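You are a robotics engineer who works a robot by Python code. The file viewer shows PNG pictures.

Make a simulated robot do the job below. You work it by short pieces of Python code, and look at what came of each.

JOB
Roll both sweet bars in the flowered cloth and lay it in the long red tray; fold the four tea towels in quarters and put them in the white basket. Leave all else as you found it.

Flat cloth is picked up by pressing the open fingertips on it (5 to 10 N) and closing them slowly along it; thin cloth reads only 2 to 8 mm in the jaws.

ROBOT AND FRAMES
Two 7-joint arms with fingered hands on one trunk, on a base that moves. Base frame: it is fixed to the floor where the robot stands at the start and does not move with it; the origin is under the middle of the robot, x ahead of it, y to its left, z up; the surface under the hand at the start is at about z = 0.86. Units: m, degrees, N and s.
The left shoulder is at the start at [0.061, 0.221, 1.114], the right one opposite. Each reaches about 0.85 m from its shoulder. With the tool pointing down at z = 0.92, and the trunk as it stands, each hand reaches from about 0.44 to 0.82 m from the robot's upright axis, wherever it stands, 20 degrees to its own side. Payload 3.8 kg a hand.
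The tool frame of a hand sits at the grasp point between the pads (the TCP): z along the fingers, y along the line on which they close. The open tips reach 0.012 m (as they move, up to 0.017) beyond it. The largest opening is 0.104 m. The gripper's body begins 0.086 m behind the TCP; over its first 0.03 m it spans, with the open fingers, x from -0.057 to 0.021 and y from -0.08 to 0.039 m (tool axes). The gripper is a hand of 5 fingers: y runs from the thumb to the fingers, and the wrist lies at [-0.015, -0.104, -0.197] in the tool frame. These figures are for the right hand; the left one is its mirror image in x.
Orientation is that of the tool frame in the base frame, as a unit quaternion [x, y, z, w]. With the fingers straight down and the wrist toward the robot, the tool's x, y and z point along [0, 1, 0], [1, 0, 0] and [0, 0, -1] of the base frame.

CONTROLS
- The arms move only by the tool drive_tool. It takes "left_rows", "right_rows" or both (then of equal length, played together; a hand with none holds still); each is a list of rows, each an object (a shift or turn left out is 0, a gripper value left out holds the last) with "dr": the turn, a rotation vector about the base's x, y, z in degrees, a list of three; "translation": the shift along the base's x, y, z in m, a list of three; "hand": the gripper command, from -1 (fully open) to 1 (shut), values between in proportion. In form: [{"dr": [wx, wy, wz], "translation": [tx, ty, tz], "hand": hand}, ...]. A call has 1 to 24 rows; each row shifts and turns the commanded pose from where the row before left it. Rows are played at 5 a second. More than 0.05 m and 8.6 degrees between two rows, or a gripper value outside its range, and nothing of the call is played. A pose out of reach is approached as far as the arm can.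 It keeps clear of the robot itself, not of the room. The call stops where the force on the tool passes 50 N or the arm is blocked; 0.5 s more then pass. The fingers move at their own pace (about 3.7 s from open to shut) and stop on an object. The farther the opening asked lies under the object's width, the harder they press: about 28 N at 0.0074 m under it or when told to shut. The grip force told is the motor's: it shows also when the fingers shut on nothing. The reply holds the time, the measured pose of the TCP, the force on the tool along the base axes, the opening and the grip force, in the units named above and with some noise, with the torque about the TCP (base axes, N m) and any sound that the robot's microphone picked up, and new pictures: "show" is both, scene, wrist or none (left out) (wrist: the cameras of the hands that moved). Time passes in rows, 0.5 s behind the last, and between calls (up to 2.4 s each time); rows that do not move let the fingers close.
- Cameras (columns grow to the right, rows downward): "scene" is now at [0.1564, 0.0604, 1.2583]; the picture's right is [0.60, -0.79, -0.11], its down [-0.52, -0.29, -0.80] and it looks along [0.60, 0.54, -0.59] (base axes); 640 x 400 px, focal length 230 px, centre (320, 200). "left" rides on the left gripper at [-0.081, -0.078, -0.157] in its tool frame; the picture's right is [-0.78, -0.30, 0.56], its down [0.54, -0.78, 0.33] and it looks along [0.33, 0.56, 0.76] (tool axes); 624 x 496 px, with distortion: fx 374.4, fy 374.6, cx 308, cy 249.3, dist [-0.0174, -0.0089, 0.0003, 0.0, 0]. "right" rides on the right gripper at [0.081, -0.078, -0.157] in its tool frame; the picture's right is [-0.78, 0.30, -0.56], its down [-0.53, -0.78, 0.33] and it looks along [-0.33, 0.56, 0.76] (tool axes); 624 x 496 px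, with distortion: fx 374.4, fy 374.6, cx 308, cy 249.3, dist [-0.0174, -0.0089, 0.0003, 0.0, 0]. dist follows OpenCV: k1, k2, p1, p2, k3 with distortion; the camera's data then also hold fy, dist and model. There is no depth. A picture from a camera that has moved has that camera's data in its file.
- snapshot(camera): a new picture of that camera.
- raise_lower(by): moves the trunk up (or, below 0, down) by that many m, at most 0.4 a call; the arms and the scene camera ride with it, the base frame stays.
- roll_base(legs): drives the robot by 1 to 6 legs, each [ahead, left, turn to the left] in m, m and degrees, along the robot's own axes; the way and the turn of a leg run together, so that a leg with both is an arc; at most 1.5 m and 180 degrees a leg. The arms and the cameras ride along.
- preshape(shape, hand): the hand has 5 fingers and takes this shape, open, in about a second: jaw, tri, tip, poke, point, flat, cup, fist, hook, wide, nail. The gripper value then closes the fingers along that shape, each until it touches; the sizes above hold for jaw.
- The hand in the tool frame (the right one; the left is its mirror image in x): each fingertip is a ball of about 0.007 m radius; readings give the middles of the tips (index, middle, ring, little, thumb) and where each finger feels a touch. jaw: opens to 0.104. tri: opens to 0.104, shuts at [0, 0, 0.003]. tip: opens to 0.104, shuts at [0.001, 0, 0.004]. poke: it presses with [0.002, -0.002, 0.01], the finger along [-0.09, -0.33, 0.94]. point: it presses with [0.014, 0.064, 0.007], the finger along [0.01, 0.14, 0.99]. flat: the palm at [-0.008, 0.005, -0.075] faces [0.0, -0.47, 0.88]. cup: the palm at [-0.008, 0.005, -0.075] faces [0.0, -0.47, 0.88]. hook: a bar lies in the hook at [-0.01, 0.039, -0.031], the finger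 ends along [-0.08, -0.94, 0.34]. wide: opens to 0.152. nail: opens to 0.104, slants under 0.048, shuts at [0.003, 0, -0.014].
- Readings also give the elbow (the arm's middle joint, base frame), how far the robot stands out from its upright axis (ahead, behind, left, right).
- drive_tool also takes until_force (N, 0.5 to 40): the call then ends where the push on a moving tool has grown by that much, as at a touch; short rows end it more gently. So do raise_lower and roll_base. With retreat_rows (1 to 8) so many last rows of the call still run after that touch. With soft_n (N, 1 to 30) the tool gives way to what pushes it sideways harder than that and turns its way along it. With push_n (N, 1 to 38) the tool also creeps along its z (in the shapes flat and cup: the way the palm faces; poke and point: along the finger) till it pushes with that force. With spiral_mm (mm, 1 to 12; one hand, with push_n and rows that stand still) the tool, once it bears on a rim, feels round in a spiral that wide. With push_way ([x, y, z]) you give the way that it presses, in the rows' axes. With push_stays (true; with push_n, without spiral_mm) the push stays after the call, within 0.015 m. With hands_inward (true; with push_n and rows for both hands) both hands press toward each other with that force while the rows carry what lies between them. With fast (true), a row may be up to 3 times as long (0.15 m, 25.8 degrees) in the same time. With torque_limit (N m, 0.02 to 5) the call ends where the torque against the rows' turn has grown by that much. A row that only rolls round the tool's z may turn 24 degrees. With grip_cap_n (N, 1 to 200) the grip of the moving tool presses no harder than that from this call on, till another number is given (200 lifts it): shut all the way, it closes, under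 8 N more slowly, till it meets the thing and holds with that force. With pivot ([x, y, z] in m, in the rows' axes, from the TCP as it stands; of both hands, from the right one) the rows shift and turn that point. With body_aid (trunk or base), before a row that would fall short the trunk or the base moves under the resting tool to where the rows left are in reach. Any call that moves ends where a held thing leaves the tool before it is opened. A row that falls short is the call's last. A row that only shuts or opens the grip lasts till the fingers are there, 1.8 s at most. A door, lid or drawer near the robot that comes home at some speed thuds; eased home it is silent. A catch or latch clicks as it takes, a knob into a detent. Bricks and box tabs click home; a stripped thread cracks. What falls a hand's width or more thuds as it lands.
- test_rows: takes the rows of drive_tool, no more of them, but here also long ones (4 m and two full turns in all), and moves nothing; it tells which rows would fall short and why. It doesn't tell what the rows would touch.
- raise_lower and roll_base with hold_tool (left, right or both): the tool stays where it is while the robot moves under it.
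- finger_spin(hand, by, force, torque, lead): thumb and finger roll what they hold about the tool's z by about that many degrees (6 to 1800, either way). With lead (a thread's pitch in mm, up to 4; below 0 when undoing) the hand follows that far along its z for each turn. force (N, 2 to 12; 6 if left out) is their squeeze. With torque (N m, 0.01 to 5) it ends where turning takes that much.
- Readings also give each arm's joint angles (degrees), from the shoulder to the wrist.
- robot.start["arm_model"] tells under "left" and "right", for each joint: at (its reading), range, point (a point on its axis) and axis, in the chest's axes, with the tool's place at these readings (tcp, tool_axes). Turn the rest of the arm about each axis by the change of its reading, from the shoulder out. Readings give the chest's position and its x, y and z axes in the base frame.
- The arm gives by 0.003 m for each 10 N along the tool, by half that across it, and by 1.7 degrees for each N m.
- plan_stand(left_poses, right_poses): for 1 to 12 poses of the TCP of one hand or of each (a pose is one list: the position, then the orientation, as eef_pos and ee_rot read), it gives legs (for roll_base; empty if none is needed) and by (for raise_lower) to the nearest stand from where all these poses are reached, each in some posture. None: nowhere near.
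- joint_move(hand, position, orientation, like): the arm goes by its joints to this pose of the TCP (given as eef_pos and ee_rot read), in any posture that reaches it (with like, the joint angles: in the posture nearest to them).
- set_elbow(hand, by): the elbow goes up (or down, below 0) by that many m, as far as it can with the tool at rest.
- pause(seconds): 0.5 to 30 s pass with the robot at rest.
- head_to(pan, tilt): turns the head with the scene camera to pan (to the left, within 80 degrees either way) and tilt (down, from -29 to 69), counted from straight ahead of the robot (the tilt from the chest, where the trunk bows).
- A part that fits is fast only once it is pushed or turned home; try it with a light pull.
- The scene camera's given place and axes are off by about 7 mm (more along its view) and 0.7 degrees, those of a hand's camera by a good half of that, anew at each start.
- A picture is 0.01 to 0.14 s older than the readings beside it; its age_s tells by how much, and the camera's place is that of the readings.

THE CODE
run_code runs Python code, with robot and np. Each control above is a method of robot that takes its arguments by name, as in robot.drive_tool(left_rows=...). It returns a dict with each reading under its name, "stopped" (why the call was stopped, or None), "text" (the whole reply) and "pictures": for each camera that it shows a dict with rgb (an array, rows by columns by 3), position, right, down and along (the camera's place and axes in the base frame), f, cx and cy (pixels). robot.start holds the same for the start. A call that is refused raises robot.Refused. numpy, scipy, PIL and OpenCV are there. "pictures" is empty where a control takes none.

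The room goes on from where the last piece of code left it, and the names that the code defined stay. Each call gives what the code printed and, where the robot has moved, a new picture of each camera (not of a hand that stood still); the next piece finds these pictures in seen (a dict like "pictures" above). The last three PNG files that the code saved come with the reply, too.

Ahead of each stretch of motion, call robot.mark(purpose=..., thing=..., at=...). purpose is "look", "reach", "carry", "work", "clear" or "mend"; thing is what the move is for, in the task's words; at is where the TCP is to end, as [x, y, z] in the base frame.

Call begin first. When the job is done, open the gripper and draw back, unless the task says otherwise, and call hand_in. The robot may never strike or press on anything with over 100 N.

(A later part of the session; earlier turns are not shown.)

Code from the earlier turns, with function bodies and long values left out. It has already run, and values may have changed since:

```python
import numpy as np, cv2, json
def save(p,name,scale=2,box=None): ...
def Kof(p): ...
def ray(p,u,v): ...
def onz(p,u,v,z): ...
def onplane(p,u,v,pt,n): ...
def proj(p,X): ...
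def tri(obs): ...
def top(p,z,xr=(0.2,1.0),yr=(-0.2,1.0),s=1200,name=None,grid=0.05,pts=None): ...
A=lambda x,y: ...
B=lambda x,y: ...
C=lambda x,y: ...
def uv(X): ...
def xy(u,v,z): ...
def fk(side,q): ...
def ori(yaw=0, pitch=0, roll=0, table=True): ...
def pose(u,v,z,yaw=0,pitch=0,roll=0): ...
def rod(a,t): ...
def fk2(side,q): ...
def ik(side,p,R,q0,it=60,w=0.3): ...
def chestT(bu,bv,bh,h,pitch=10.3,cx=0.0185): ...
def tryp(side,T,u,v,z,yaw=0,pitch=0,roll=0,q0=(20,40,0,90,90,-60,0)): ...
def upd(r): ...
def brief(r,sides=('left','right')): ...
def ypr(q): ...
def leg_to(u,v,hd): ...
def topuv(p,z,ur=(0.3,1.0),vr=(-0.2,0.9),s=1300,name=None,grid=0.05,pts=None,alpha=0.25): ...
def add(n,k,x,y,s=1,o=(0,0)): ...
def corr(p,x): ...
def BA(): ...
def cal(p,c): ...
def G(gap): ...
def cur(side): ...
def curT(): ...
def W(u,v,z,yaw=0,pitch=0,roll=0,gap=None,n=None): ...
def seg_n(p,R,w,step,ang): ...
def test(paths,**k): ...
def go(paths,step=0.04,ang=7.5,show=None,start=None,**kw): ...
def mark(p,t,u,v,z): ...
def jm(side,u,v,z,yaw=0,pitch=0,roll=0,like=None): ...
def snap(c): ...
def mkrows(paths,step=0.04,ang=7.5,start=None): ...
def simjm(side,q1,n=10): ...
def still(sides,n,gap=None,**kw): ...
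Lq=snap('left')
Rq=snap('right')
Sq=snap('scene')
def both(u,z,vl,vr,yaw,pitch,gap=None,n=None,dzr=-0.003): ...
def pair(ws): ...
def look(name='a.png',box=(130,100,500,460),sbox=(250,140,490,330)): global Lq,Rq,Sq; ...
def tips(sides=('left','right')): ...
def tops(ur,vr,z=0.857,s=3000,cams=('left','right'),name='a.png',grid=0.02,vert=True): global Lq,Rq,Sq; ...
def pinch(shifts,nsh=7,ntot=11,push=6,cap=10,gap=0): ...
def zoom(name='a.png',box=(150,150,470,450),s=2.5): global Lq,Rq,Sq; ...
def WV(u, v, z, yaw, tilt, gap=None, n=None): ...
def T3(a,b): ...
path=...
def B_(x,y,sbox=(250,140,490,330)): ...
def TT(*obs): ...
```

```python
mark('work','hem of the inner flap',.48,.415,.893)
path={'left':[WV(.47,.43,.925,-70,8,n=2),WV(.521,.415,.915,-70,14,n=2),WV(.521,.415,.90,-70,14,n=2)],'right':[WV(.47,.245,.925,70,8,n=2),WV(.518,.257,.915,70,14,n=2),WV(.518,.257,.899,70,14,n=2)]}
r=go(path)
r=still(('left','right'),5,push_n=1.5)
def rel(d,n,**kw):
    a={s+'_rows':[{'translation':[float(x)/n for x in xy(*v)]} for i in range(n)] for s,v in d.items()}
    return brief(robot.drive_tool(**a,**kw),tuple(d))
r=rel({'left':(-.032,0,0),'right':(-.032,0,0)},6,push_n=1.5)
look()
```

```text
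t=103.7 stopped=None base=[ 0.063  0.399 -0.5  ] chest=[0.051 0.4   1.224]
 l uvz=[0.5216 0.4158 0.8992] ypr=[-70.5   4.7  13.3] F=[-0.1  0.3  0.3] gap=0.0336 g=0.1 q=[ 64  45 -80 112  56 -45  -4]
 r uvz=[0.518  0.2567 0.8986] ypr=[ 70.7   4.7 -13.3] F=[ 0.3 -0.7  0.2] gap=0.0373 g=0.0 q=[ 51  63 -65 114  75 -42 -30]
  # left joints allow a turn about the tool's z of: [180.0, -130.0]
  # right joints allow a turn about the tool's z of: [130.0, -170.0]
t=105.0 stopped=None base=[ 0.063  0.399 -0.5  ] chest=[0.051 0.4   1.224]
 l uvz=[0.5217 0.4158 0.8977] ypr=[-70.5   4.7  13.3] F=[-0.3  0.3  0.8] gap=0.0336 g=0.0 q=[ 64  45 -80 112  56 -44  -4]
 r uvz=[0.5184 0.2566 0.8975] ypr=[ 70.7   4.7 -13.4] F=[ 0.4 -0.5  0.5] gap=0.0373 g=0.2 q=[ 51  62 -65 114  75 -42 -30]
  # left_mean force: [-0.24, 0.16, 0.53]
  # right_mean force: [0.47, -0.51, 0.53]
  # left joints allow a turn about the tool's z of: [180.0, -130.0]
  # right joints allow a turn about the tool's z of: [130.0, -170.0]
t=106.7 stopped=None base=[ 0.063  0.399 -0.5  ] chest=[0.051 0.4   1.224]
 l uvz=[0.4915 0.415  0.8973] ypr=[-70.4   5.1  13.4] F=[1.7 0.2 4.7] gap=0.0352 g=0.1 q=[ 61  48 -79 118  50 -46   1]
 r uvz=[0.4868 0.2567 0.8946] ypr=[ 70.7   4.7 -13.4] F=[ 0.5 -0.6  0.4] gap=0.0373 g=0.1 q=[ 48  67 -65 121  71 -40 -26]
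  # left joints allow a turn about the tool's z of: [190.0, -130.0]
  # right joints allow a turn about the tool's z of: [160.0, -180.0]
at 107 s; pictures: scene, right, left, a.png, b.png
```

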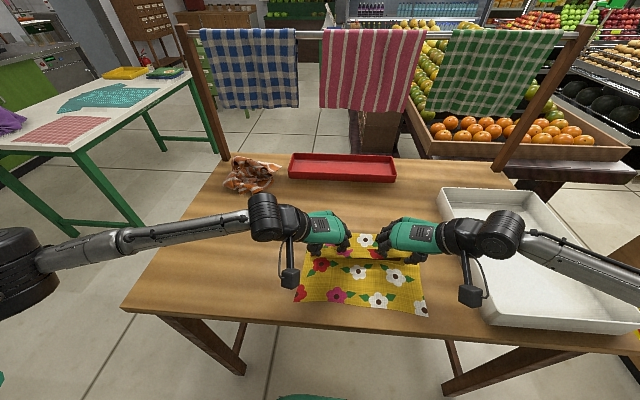

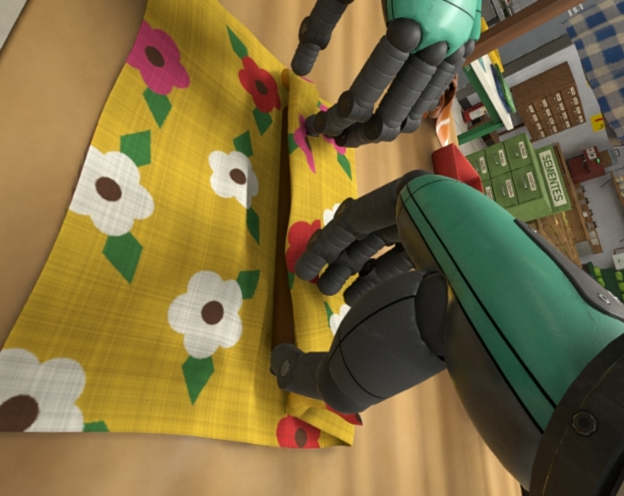

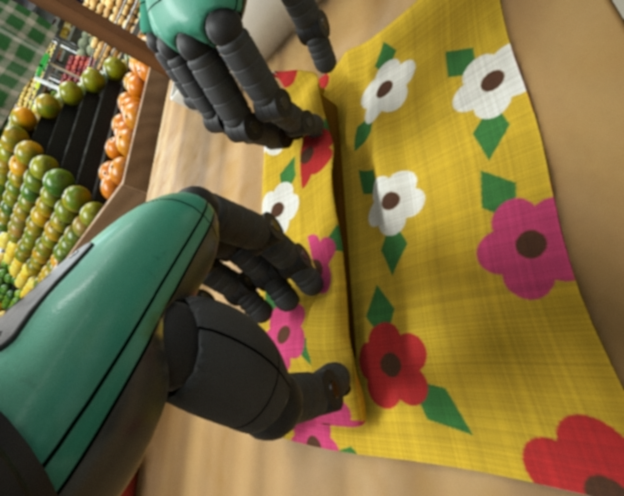

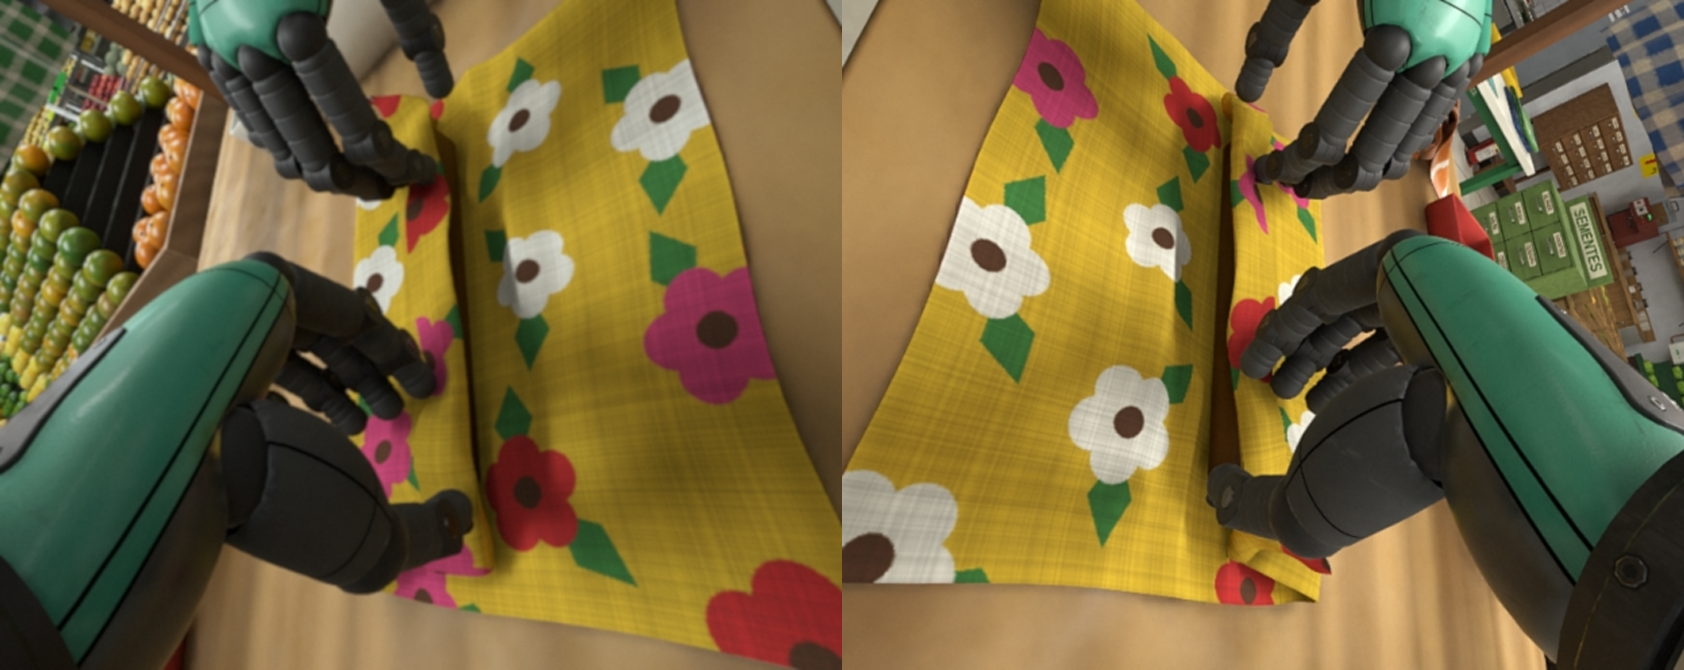

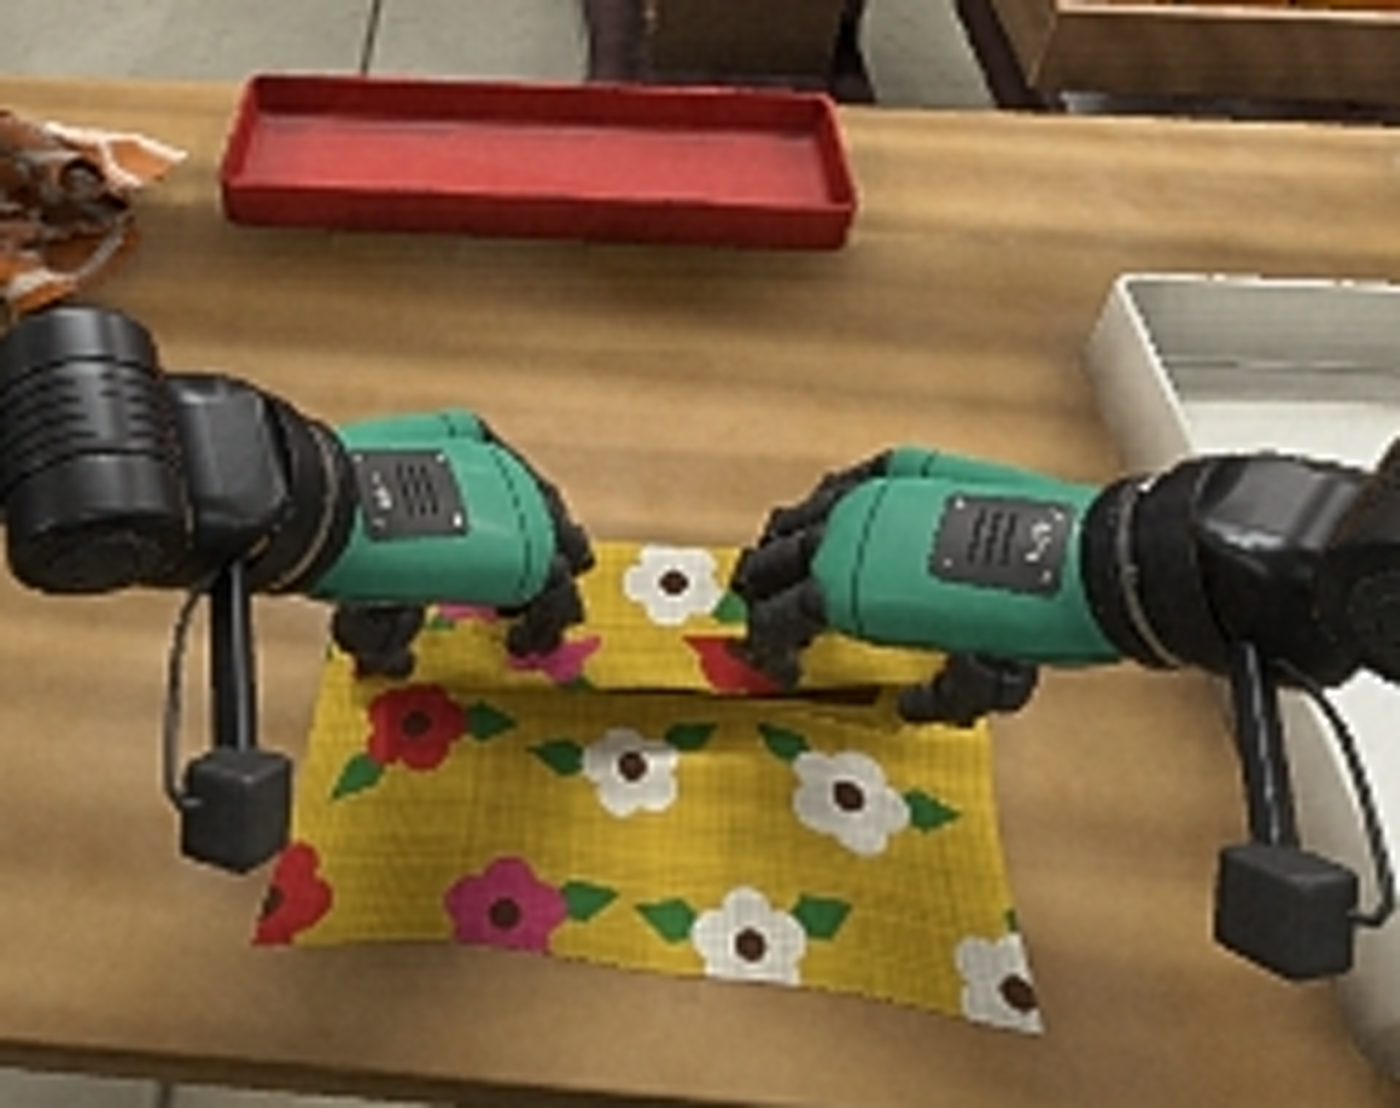

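```python
path={'left':[WV(.475,.415,.8975,-70,16,n=2),WV(.455,.415,.89,-70,18,n=2),WV(.435,.42,.888,-70,14,n=2)],'right':[WV(.47,.257,.894,70,16,n=2),WV(.452,.257,.888,70,18,n=2),WV(.433,.255,.886,70,14,n=2)]}
r=go(path)
mark('reach','near edge of the flowered cloth',.39,.45,.87)
path={'left':[W(.395,.452,.90,-85,gap=.034,n=4)],'right':[W(.388,.228,.90,85,gap=.034,n=4)]}
test(path); r=go(path); look()
tops((0.35,0.62),(0.16,0.52),name='c.png',s=2200)
```

```text
t=108.3 stopped=None base=[ 0.063  0.399 -0.5  ] chest=[0.051 0.4   1.224]
 l uvz=[0.4335 0.4207 0.8856] ypr=[-70.5   4.3  13.2] F=[-0.3  0.5  0.1] gap=0.0354 g=0.2 q=[ 56  52 -80 128  40 -48   8]
 r uvz=[0.4327 0.2546 0.8862] ypr=[ 70.2   4.7 -13.1] F=[ 0.4 -0.5  0.3] gap=0.0373 g=0.2 q=[ 43  74 -66 131  62 -36 -18]
  # left joints allow a turn about the tool's z of: [210.0, -130.0]
  # right joints allow a turn about the tool's z of: [150.0, -220.0]
4 rows: every row is in reach
left fingertips at the last pose, as now bent (base frame): [[0.298, 0.496, 0.897], [0.314, 0.501, 0.897], [0.33, 0.506, 0.901], [0.345, 0.507, 0.913], [0.289, 0.547, 0.898]]
right fingertips at the last pose, as now bent (base frame): [[0.326, 0.326, 0.896], [0.343, 0.328, 0.896], [0.36, 0.33, 0.9], [0.375, 0.334, 0.912], [0.338, 0.276, 0.897]]
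t=109.8 stopped=None base=[ 0.063  0.399 -0.5  ] chest=[0.051 0.4   1.224]
 l uvz=[0.3959 0.4515 0.9004] ypr=[-85.2   0.3  -0.2] F=[0.  0.1 0. ] gap=0.0345 g=0.1 q=[ 63  58 -81 125  81 -51 -23]
 r uvz=[0.3887 0.2282 0.9   ] ypr=[85.2  0.5 -0. ] F=[ 0.2 -0.   0. ] gap=0.0357 g=0.1 q=[ 47  76 -64 126  98 -52 -49]
  # left joints allow a turn about the tool's z of: [180.0, -150.0]
  # right joints allow a turn about the tool's z of: [50.0, -170.0]
at 110 s; pictures: scene, right, left, a.png, b.png, c.png
```

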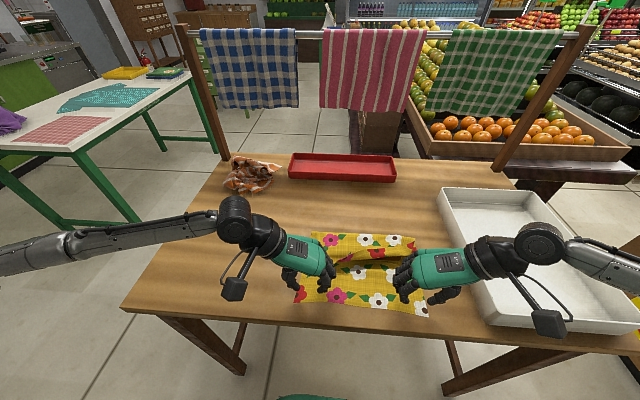

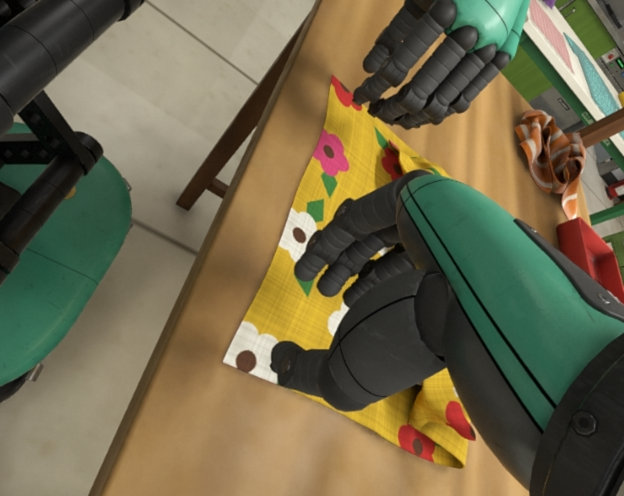

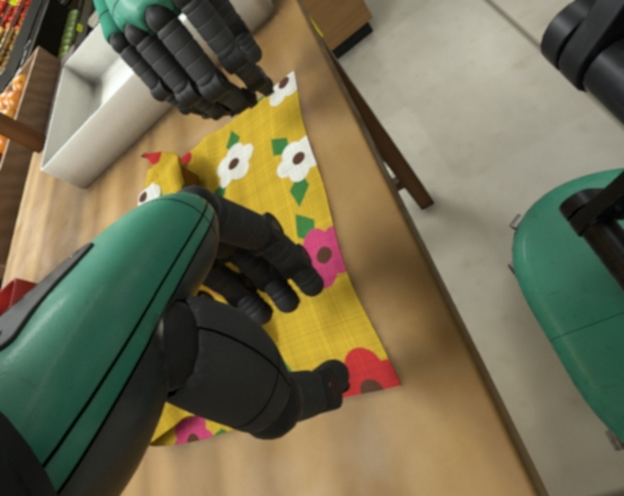

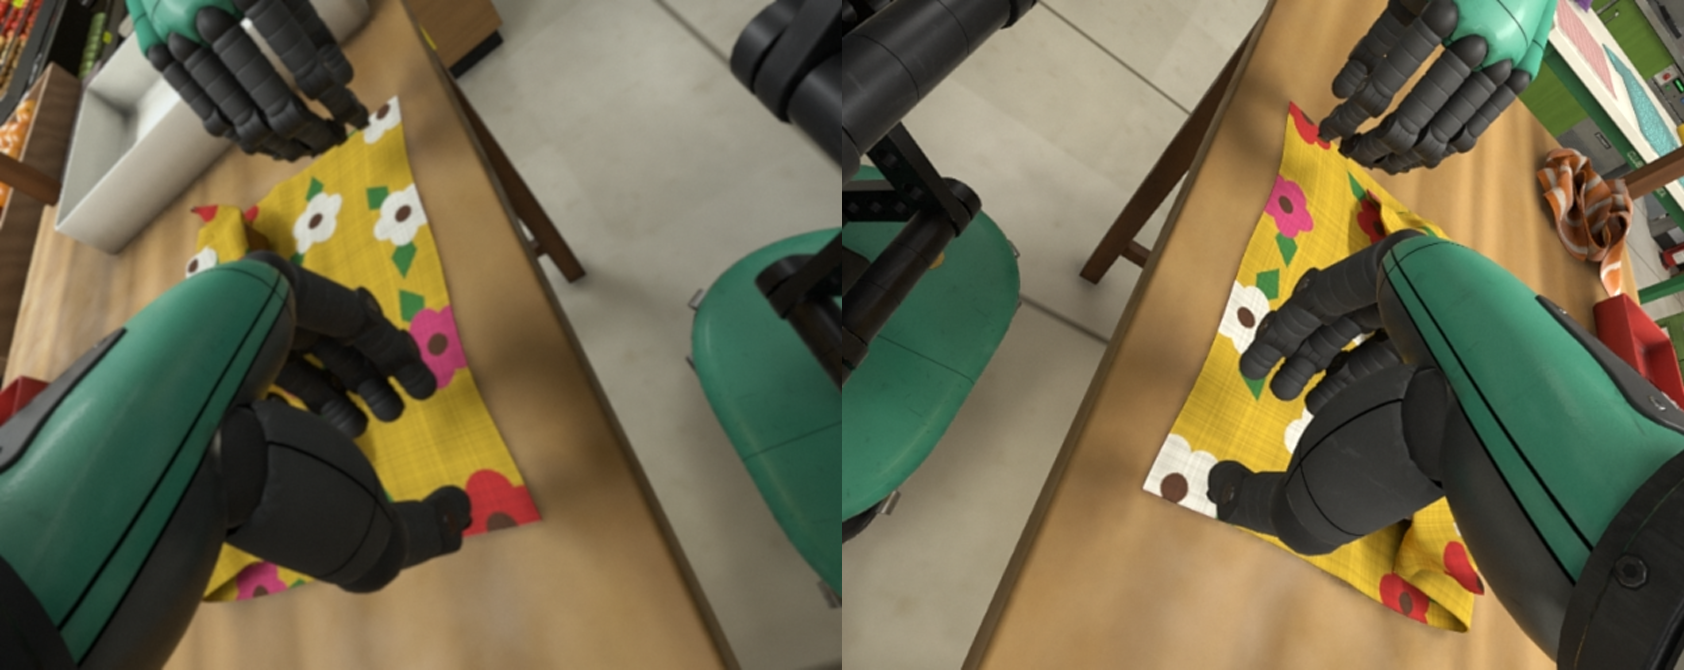

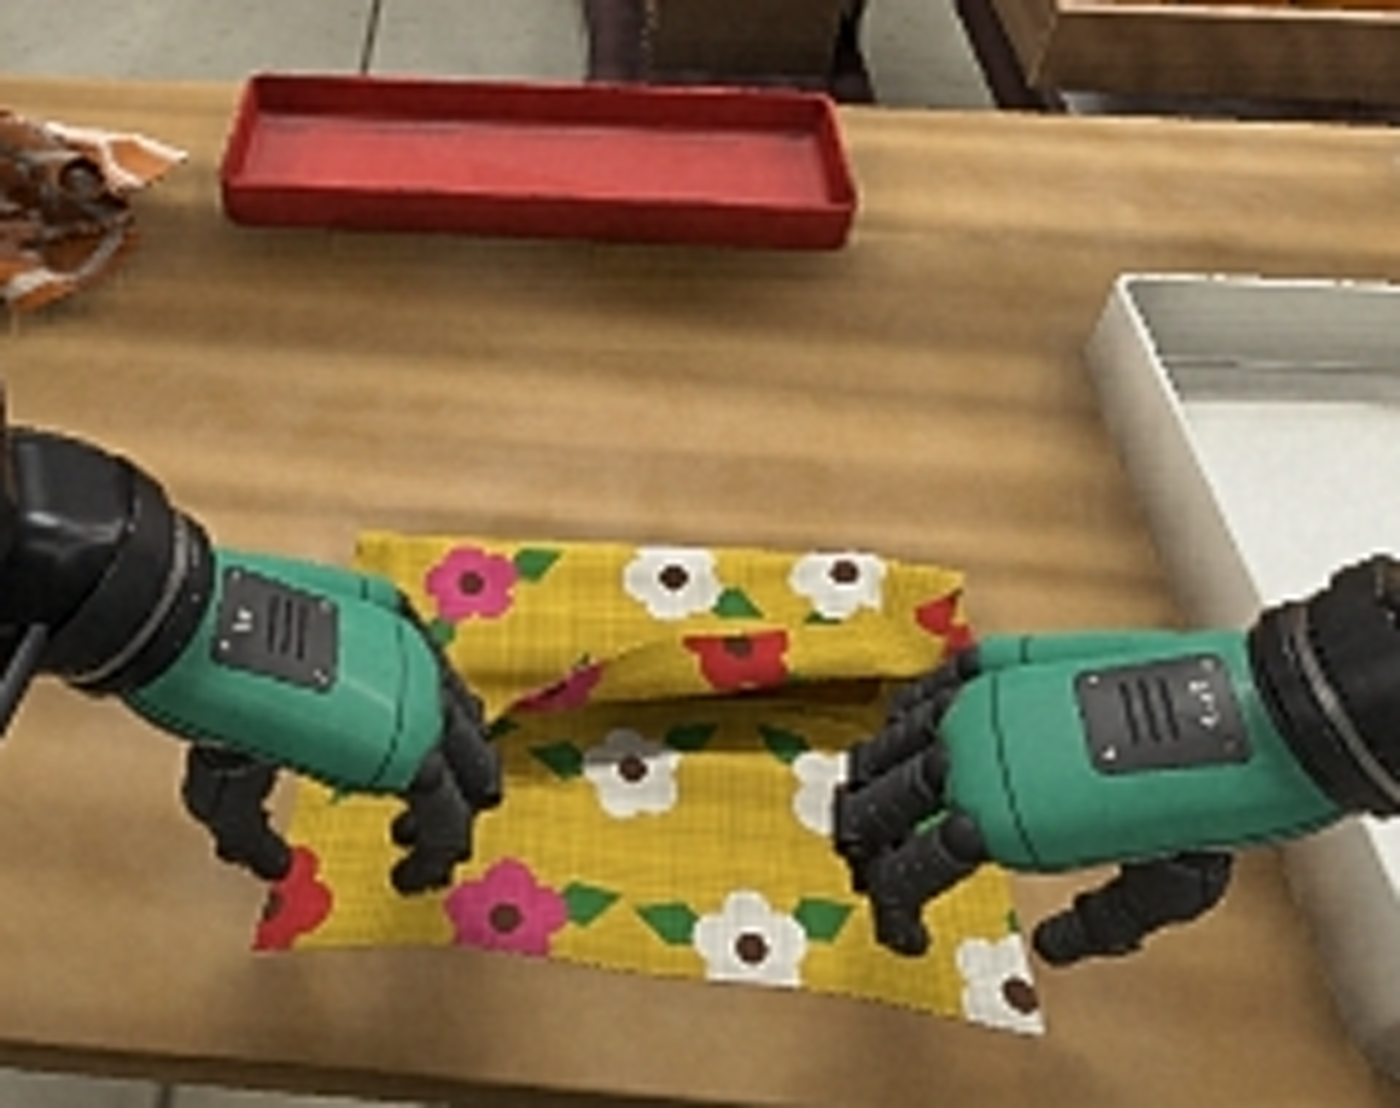

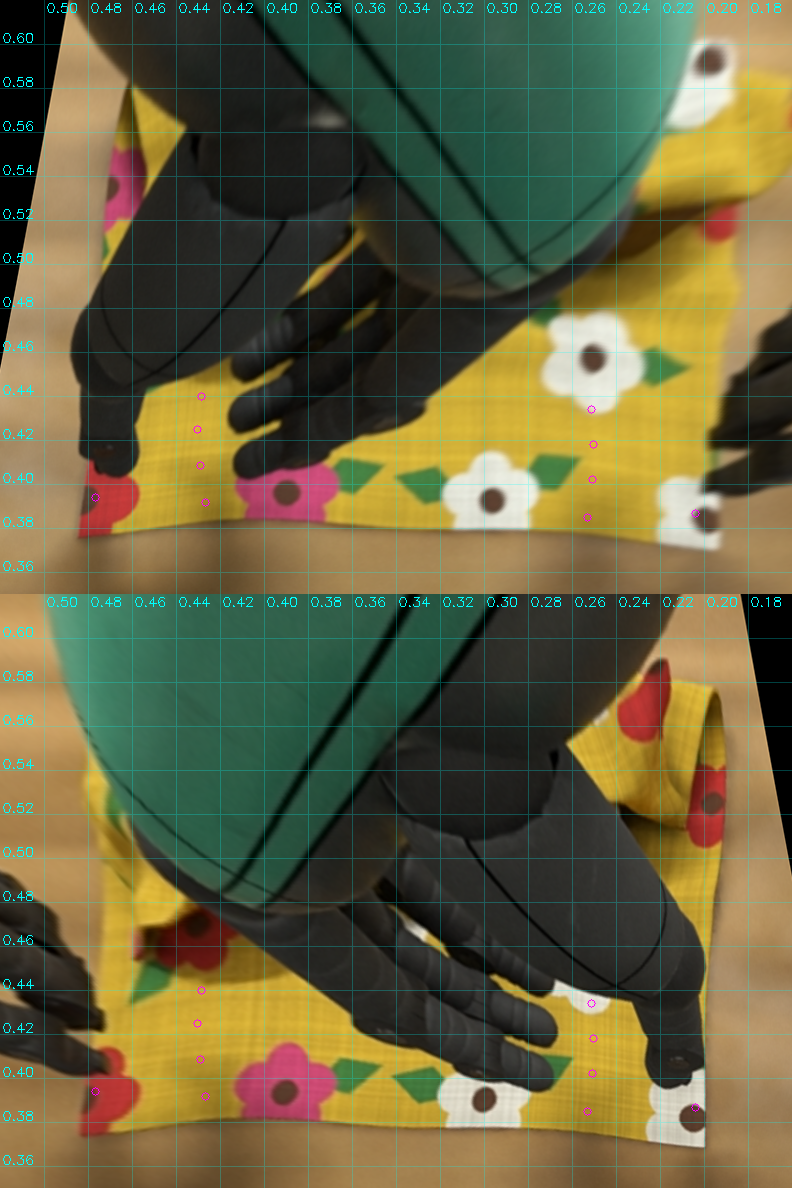

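```python
print(uv(onz(Sq,*B_(790,630),0.886)),uv(onz(Sq,*B_(880,612),0.886)),uv(onz(Sq,*B_(800,680),0.884)))
mark('mend','hem of the inner flap',.43,.24,.886)
r=go({'right':[WV(.45,.235,.92,78,8,n=2),WV(.512,.24,.912,70,14,n=2),WV(.512,.24,.896,70,14,n=2)]})
r=still(('right',),4,push_n=3)
r=rel({'right':(-.026,0,0)},5,push_n=2.5)
z=uv(cur('right')[0])[2]
r=go({'right':[WV(.47,.24,z,70,16,n=2),WV(.452,.24,z-.006,70,18,n=2),WV(.43,.238,.884,72,14,n=2),W(.386,.228,.89,85,n=4)]})
look()
```

```text
[0.5161 0.2792 0.886 ] [0.5284 0.2403 0.886 ] [0.4934 0.2774 0.884 ]
t=111.5 stopped=None base=[ 0.063  0.399 -0.5  ] chest=[0.051 0.4   1.224]
 r uvz=[0.5121 0.24   0.8955] ypr=[ 70.4   4.6 -12.7] F=[ 0.3 -0.8  0.4] gap=0.0359 g=0.1 q=[ 50  66 -65 115  78 -41 -33]
  # right joints allow a turn about the tool's z of: [130.0, -170.0]
t=112.6 stopped=None base=[ 0.063  0.399 -0.5  ] chest=[0.051 0.4   1.224]
 r uvz=[0.5121 0.2402 0.8937] ypr=[ 70.4   4.7 -12.8] F=[ 0.1 -0.9  3.1] gap=0.0359 g=0.0 q=[ 50  66 -65 115  78 -41 -33]
  # left_mean force: [-0.11, 0.35, 0.11]
  # right_mean force: [0.33, -0.68, 1.33]
  # right_touch: [[0.0095, 0.0252, 0.012], -, -, -, -]
  # right joints allow a turn about the tool's z of: [130.0, -170.0]
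t=114.1 stopped=None base=[ 0.063  0.399 -0.5  ] chest=[0.051 0.4   1.224]
 r uvz=[0.4876 0.2408 0.8941] ypr=[ 70.3   5.  -12.9] F=[ 2.  -0.3  4.8] gap=0.0357 g=0.2 q=[ 48  69 -65 120  76 -39 -30]
  # right_touch: [[0.0095, 0.0247, 0.0122], -, -, -, -]
  # right joints allow a turn about the tool's z of: [160.0, -180.0]
t=116.6 stopped=None base=[ 0.063  0.399 -0.5  ] chest=[0.051 0.4   1.224]
 r uvz=[0.386  0.2276 0.8885] ypr=[85.1 -0.2 -0.3] F=[0.1 0.2 0.1] gap=0.0345 g=0.1 q=[ 46  76 -65 126  95 -51 -48]
  # right joints allow a turn about the tool's z of: [50.0, -170.0]
at 117 s; pictures: scene, right, a.png, b.png
```

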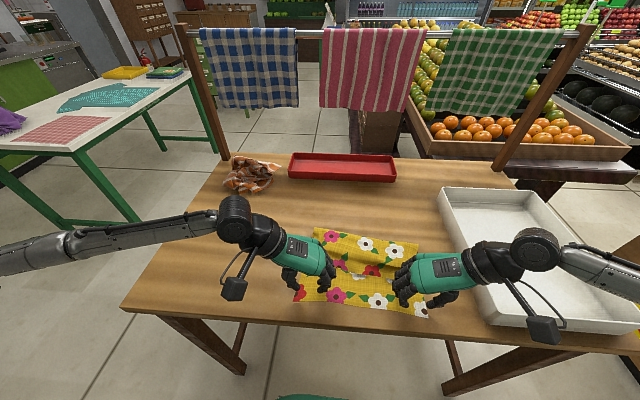

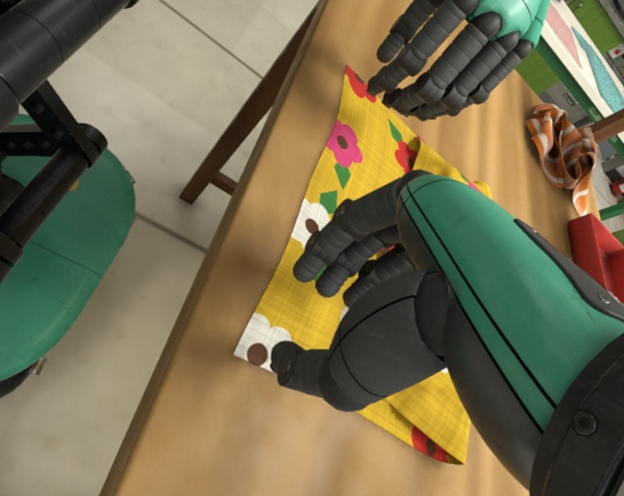

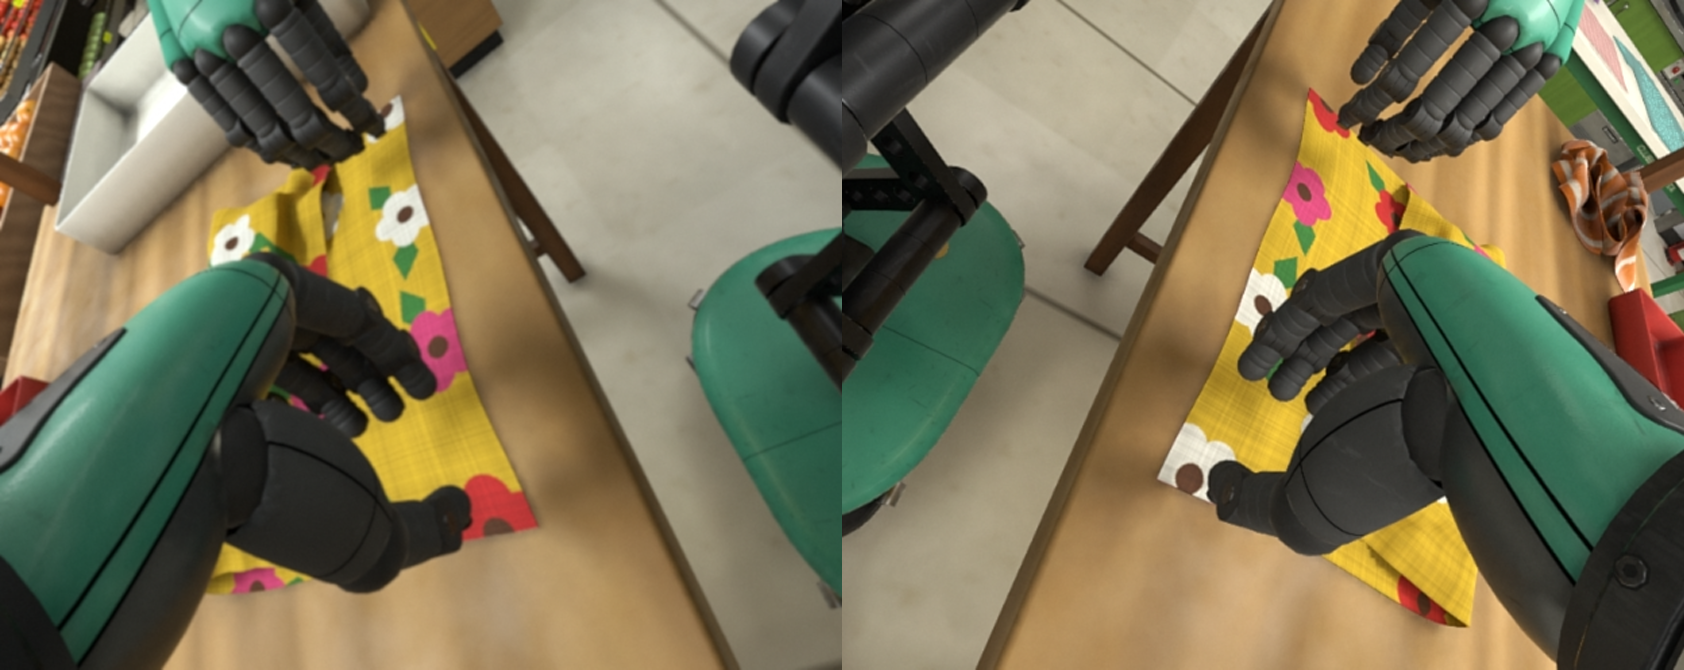

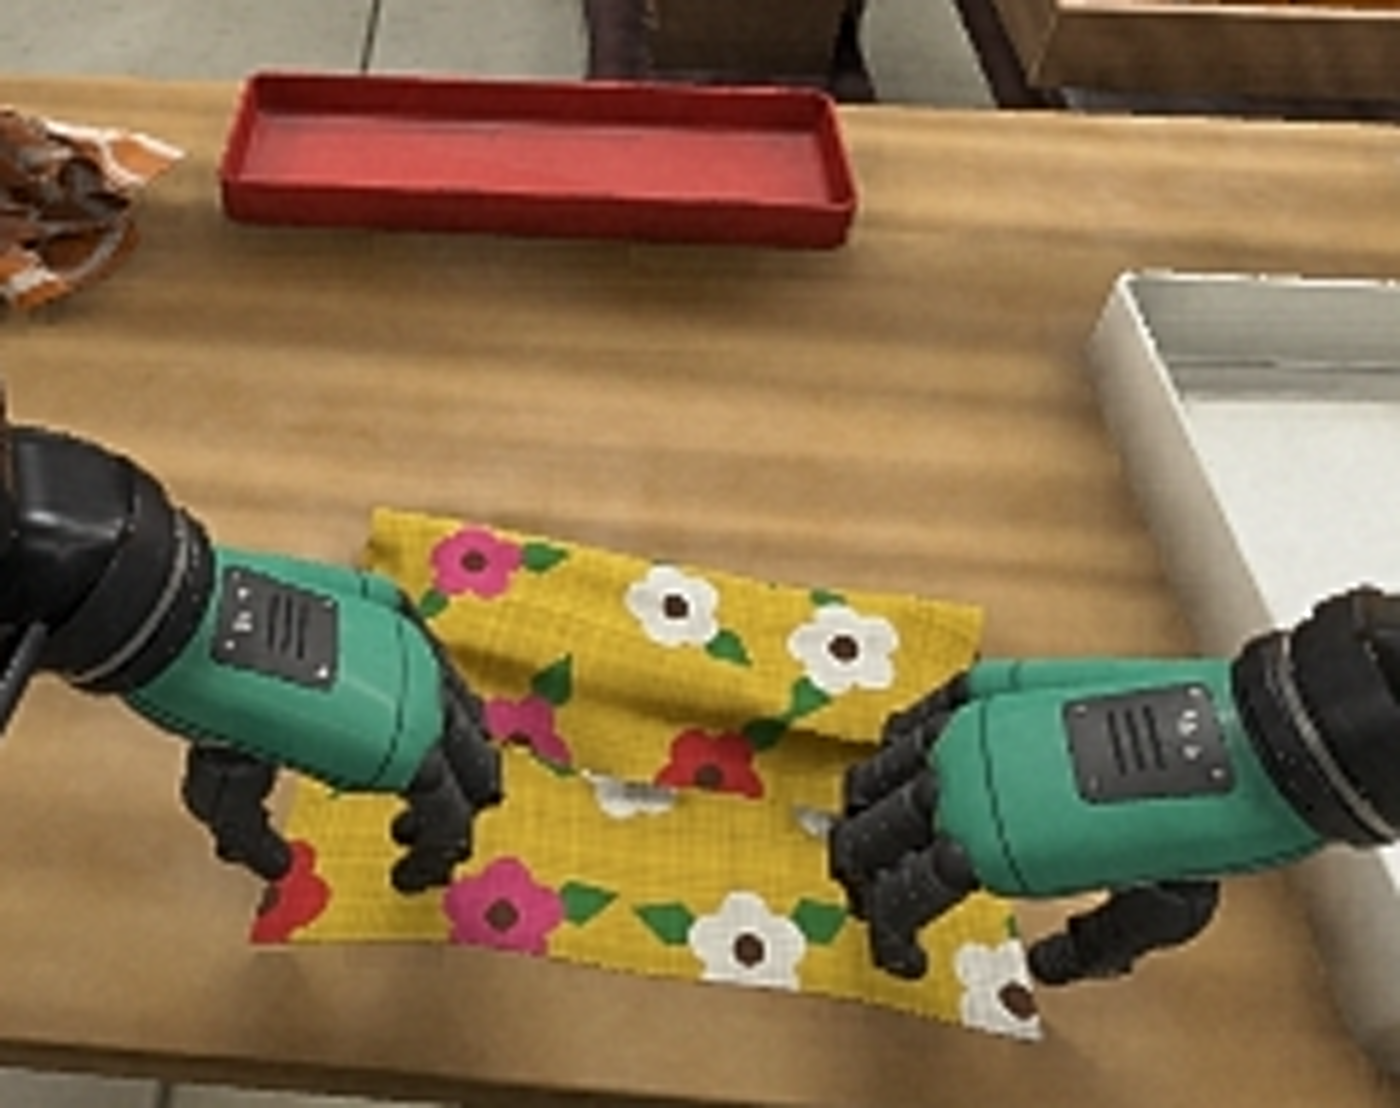

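```python
r=go({'left':[W(.385,.452,.876,-88,n=3)],'right':[W(.378,.228,.873,88,n=3)]})
print(tips()); tops((0.35,0.46),(0.17,0.51),s=4000,grid=0.01)
```

```text
t=117.5 stopped=None base=[ 0.063  0.399 -0.5  ] chest=[0.051 0.4   1.224]
 l uvz=[0.3846 0.4524 0.8761] ypr=[-88.    0.1  -0.2] F=[0.1 0.2 0. ] gap=0.0345 g=0.0 q=[ 61  57 -82 124  80 -49 -26]
 r uvz=[0.3775 0.2276 0.8722] ypr=[88.  -0.3  0.1] F=[ 0.1 -0.1  0.2] gap=0.0345 g=0.1 q=[ 45  75 -66 125  96 -51 -52]
  # left joints allow a turn about the tool's z of: [180.0, -110.0]
  # right joints allow a turn about the tool's z of: [60.0, -170.0]
[[0.3792 0.4277 0.8724]
 [0.3959 0.4293 0.8723]
 [0.4126 0.4294 0.8763]
 [0.4272 0.4269 0.8882]
 [0.3839 0.4774 0.8732]
 [0.3718 0.2503 0.8677]
 [0.3884 0.2512 0.8682]
 [0.4061 0.2503 0.8718]
 [0.4214 0.2529 0.8835]
 [0.3766 0.203  0.8693]]
at 118 s; pictures: scene, right, left, a.png
```

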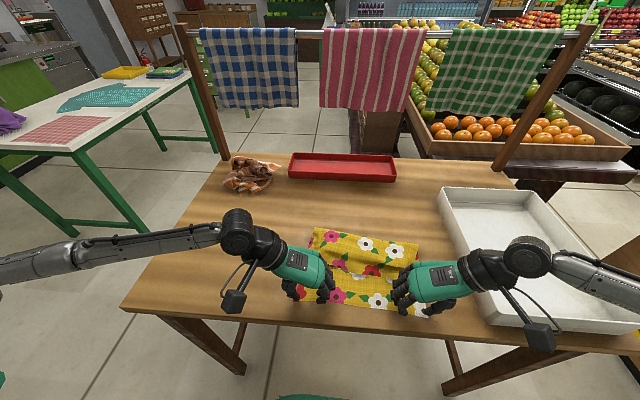

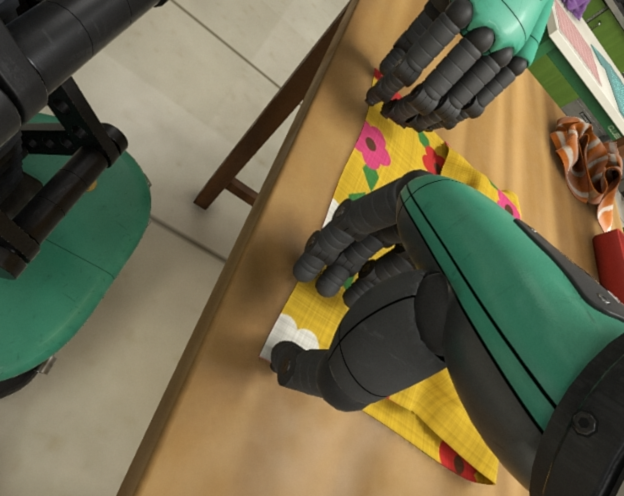

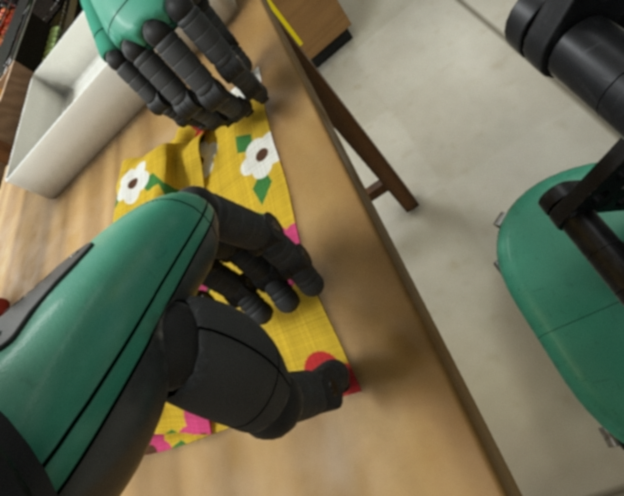

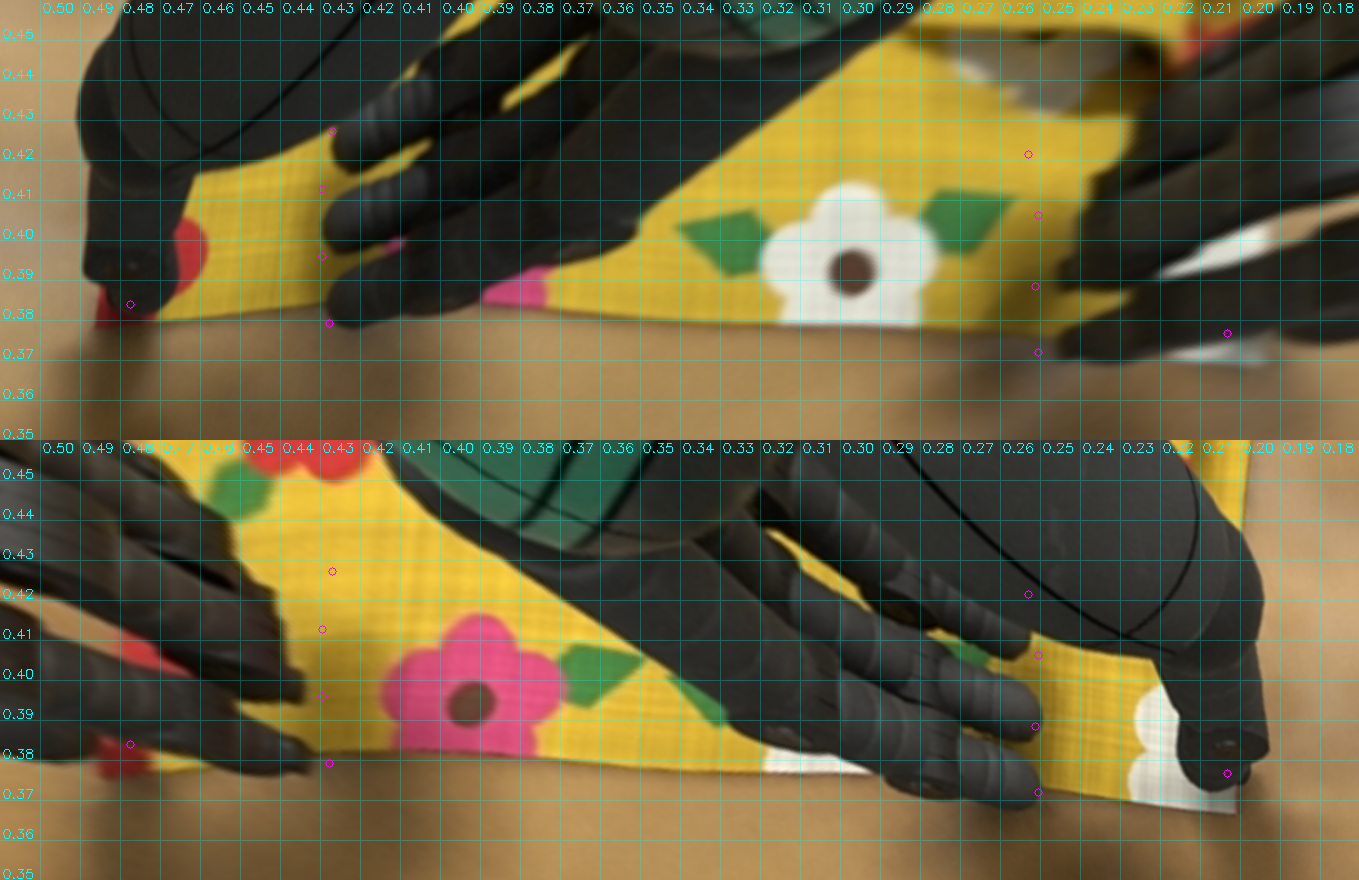

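```python
r=go({'left':[W(.387,.452,.872,-88,n=1)],'right':[W(.379,.233,.870,88,n=1)]})
r=still(('left','right'),3,push_n=6)
r=pinch({'left':(0,-0.015),'right':(0,0.015)},nsh=6,ntot=9)
mark('work','near flap of the flowered cloth',.58,.44,.88)
r=go({'left':[W(.395,.436,.905,-85,n=3)],'right':[W(.387,.249,.904,85,n=3)]})
look()
```

```text
t=118.1 stopped=None base=[ 0.063  0.399 -0.5  ] chest=[0.052 0.4   1.224]
 l uvz=[0.3873 0.4512 0.8719] ypr=[-87.9  -0.6   0.2] F=[-0.1  0.3  0.1] gap=0.0345 g=0.0 q=[ 61  56 -83 124  79 -49 -26]
 r uvz=[0.3791 0.2327 0.8697] ypr=[88.   0.1  0.2] F=[-0.2 -0.5  0.3] gap=0.0345 g=0.1 q=[ 45  74 -66 124  95 -51 -52]
  # left joints allow a turn about the tool's z of: [180.0, -110.0]
  # right joints allow a turn about the tool's z of: [60.0, -170.0]
t=119.2 stopped=None base=[ 0.063  0.399 -0.5  ] chest=[0.05  0.4   1.224]
 l uvz=[0.3872 0.4512 0.8712] ypr=[-87.9  -0.5   0.4] F=[0.1 0.5 6.8] gap=0.0352 g=0.0 q=[ 61  56 -83 124  78 -49 -26]
 r uvz=[0.3788 0.2329 0.8696] ypr=[87.9 -0.1  0. ] F=[-0.7 -0.8  8.8] gap=0.0331 g=0.1 q=[ 45  74 -66 124  95 -51 -52]
  # left_mean force: [-0.2, 0.39, 5.51]
  # left_touch: [[-0.0101, 0.0244, 0.0124], -, -, -, -]
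  # right_mean force: [-0.22, -0.81, 5.63]
  # left joints allow a turn about the tool's z of: [180.0, -110.0]
  # right joints allow a turn about the tool's z of: [70.0, -170.0]
t=121.5 stopped=None base=[ 0.063  0.399 -0.5  ] chest=[0.051 0.4   1.224]
 l uvz=[0.3877 0.437  0.8717] ypr=[-88.   -0.4   0.4] F=[0.5 0.4 3.6] gap=0.0000 g=10.2 q=[ 61  54 -83 123  76 -50 -24]
 r uvz=[0.3792 0.2478 0.8701] ypr=[88.   0.1 -0. ] F=[ 0.2 -2.   6.3] gap=0.0000 g=9.3 q=[ 45  72 -66 125  92 -51 -48]
  # left_mean force: [-0.15, 0.53, 6.06]
  # right_mean force: [0.65, -1.65, 6.28]
  # left joints allow a turn about the tool's z of: [180.0, -110.0]
  # right joints allow a turn about the tool's z of: [70.0, -170.0]
[[-0.0066, 0.0022, 0.0035], [0.011, 0.0044, 0.0045], [0.0283, 0.0, 0.0007], [0.0434, 0.0017, -0.0122], [-0.0002, -0.0059, 0.0033]]
[[0.0068, 0.0042, 0.0048], [-0.0107, 0.0022, 0.0048], [-0.0276, -0.0002, 0.0], [-0.0431, 0.0021, -0.0124], [-0.0007, -0.0059, 0.0036]]
t=122.6 stopped=None base=[ 0.063  0.399 -0.5  ] chest=[0.051 0.4   1.224]
 l uvz=[0.3944 0.4366 0.9032] ypr=[-84.9   0.1  -0.4] F=[ 0.1  0.4 -0.4] gap=0.0000 g=10.2 q=[ 63  55 -80 125  78 -52 -19]
 r uvz=[0.3867 0.2485 0.902 ] ypr=[85.2  0.1 -0. ] F=[ 0.1 -0.2 -0.2] gap=0.0000 g=9.0 q=[ 48  73 -64 127  93 -53 -43]
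  # left joints allow a turn about the tool's z of: [180.0, -100.0]
  # right joints allow a turn about the tool's z of: [50.0, -170.0]
at 123 s; pictures: scene, right, left, a.png, b.png
```

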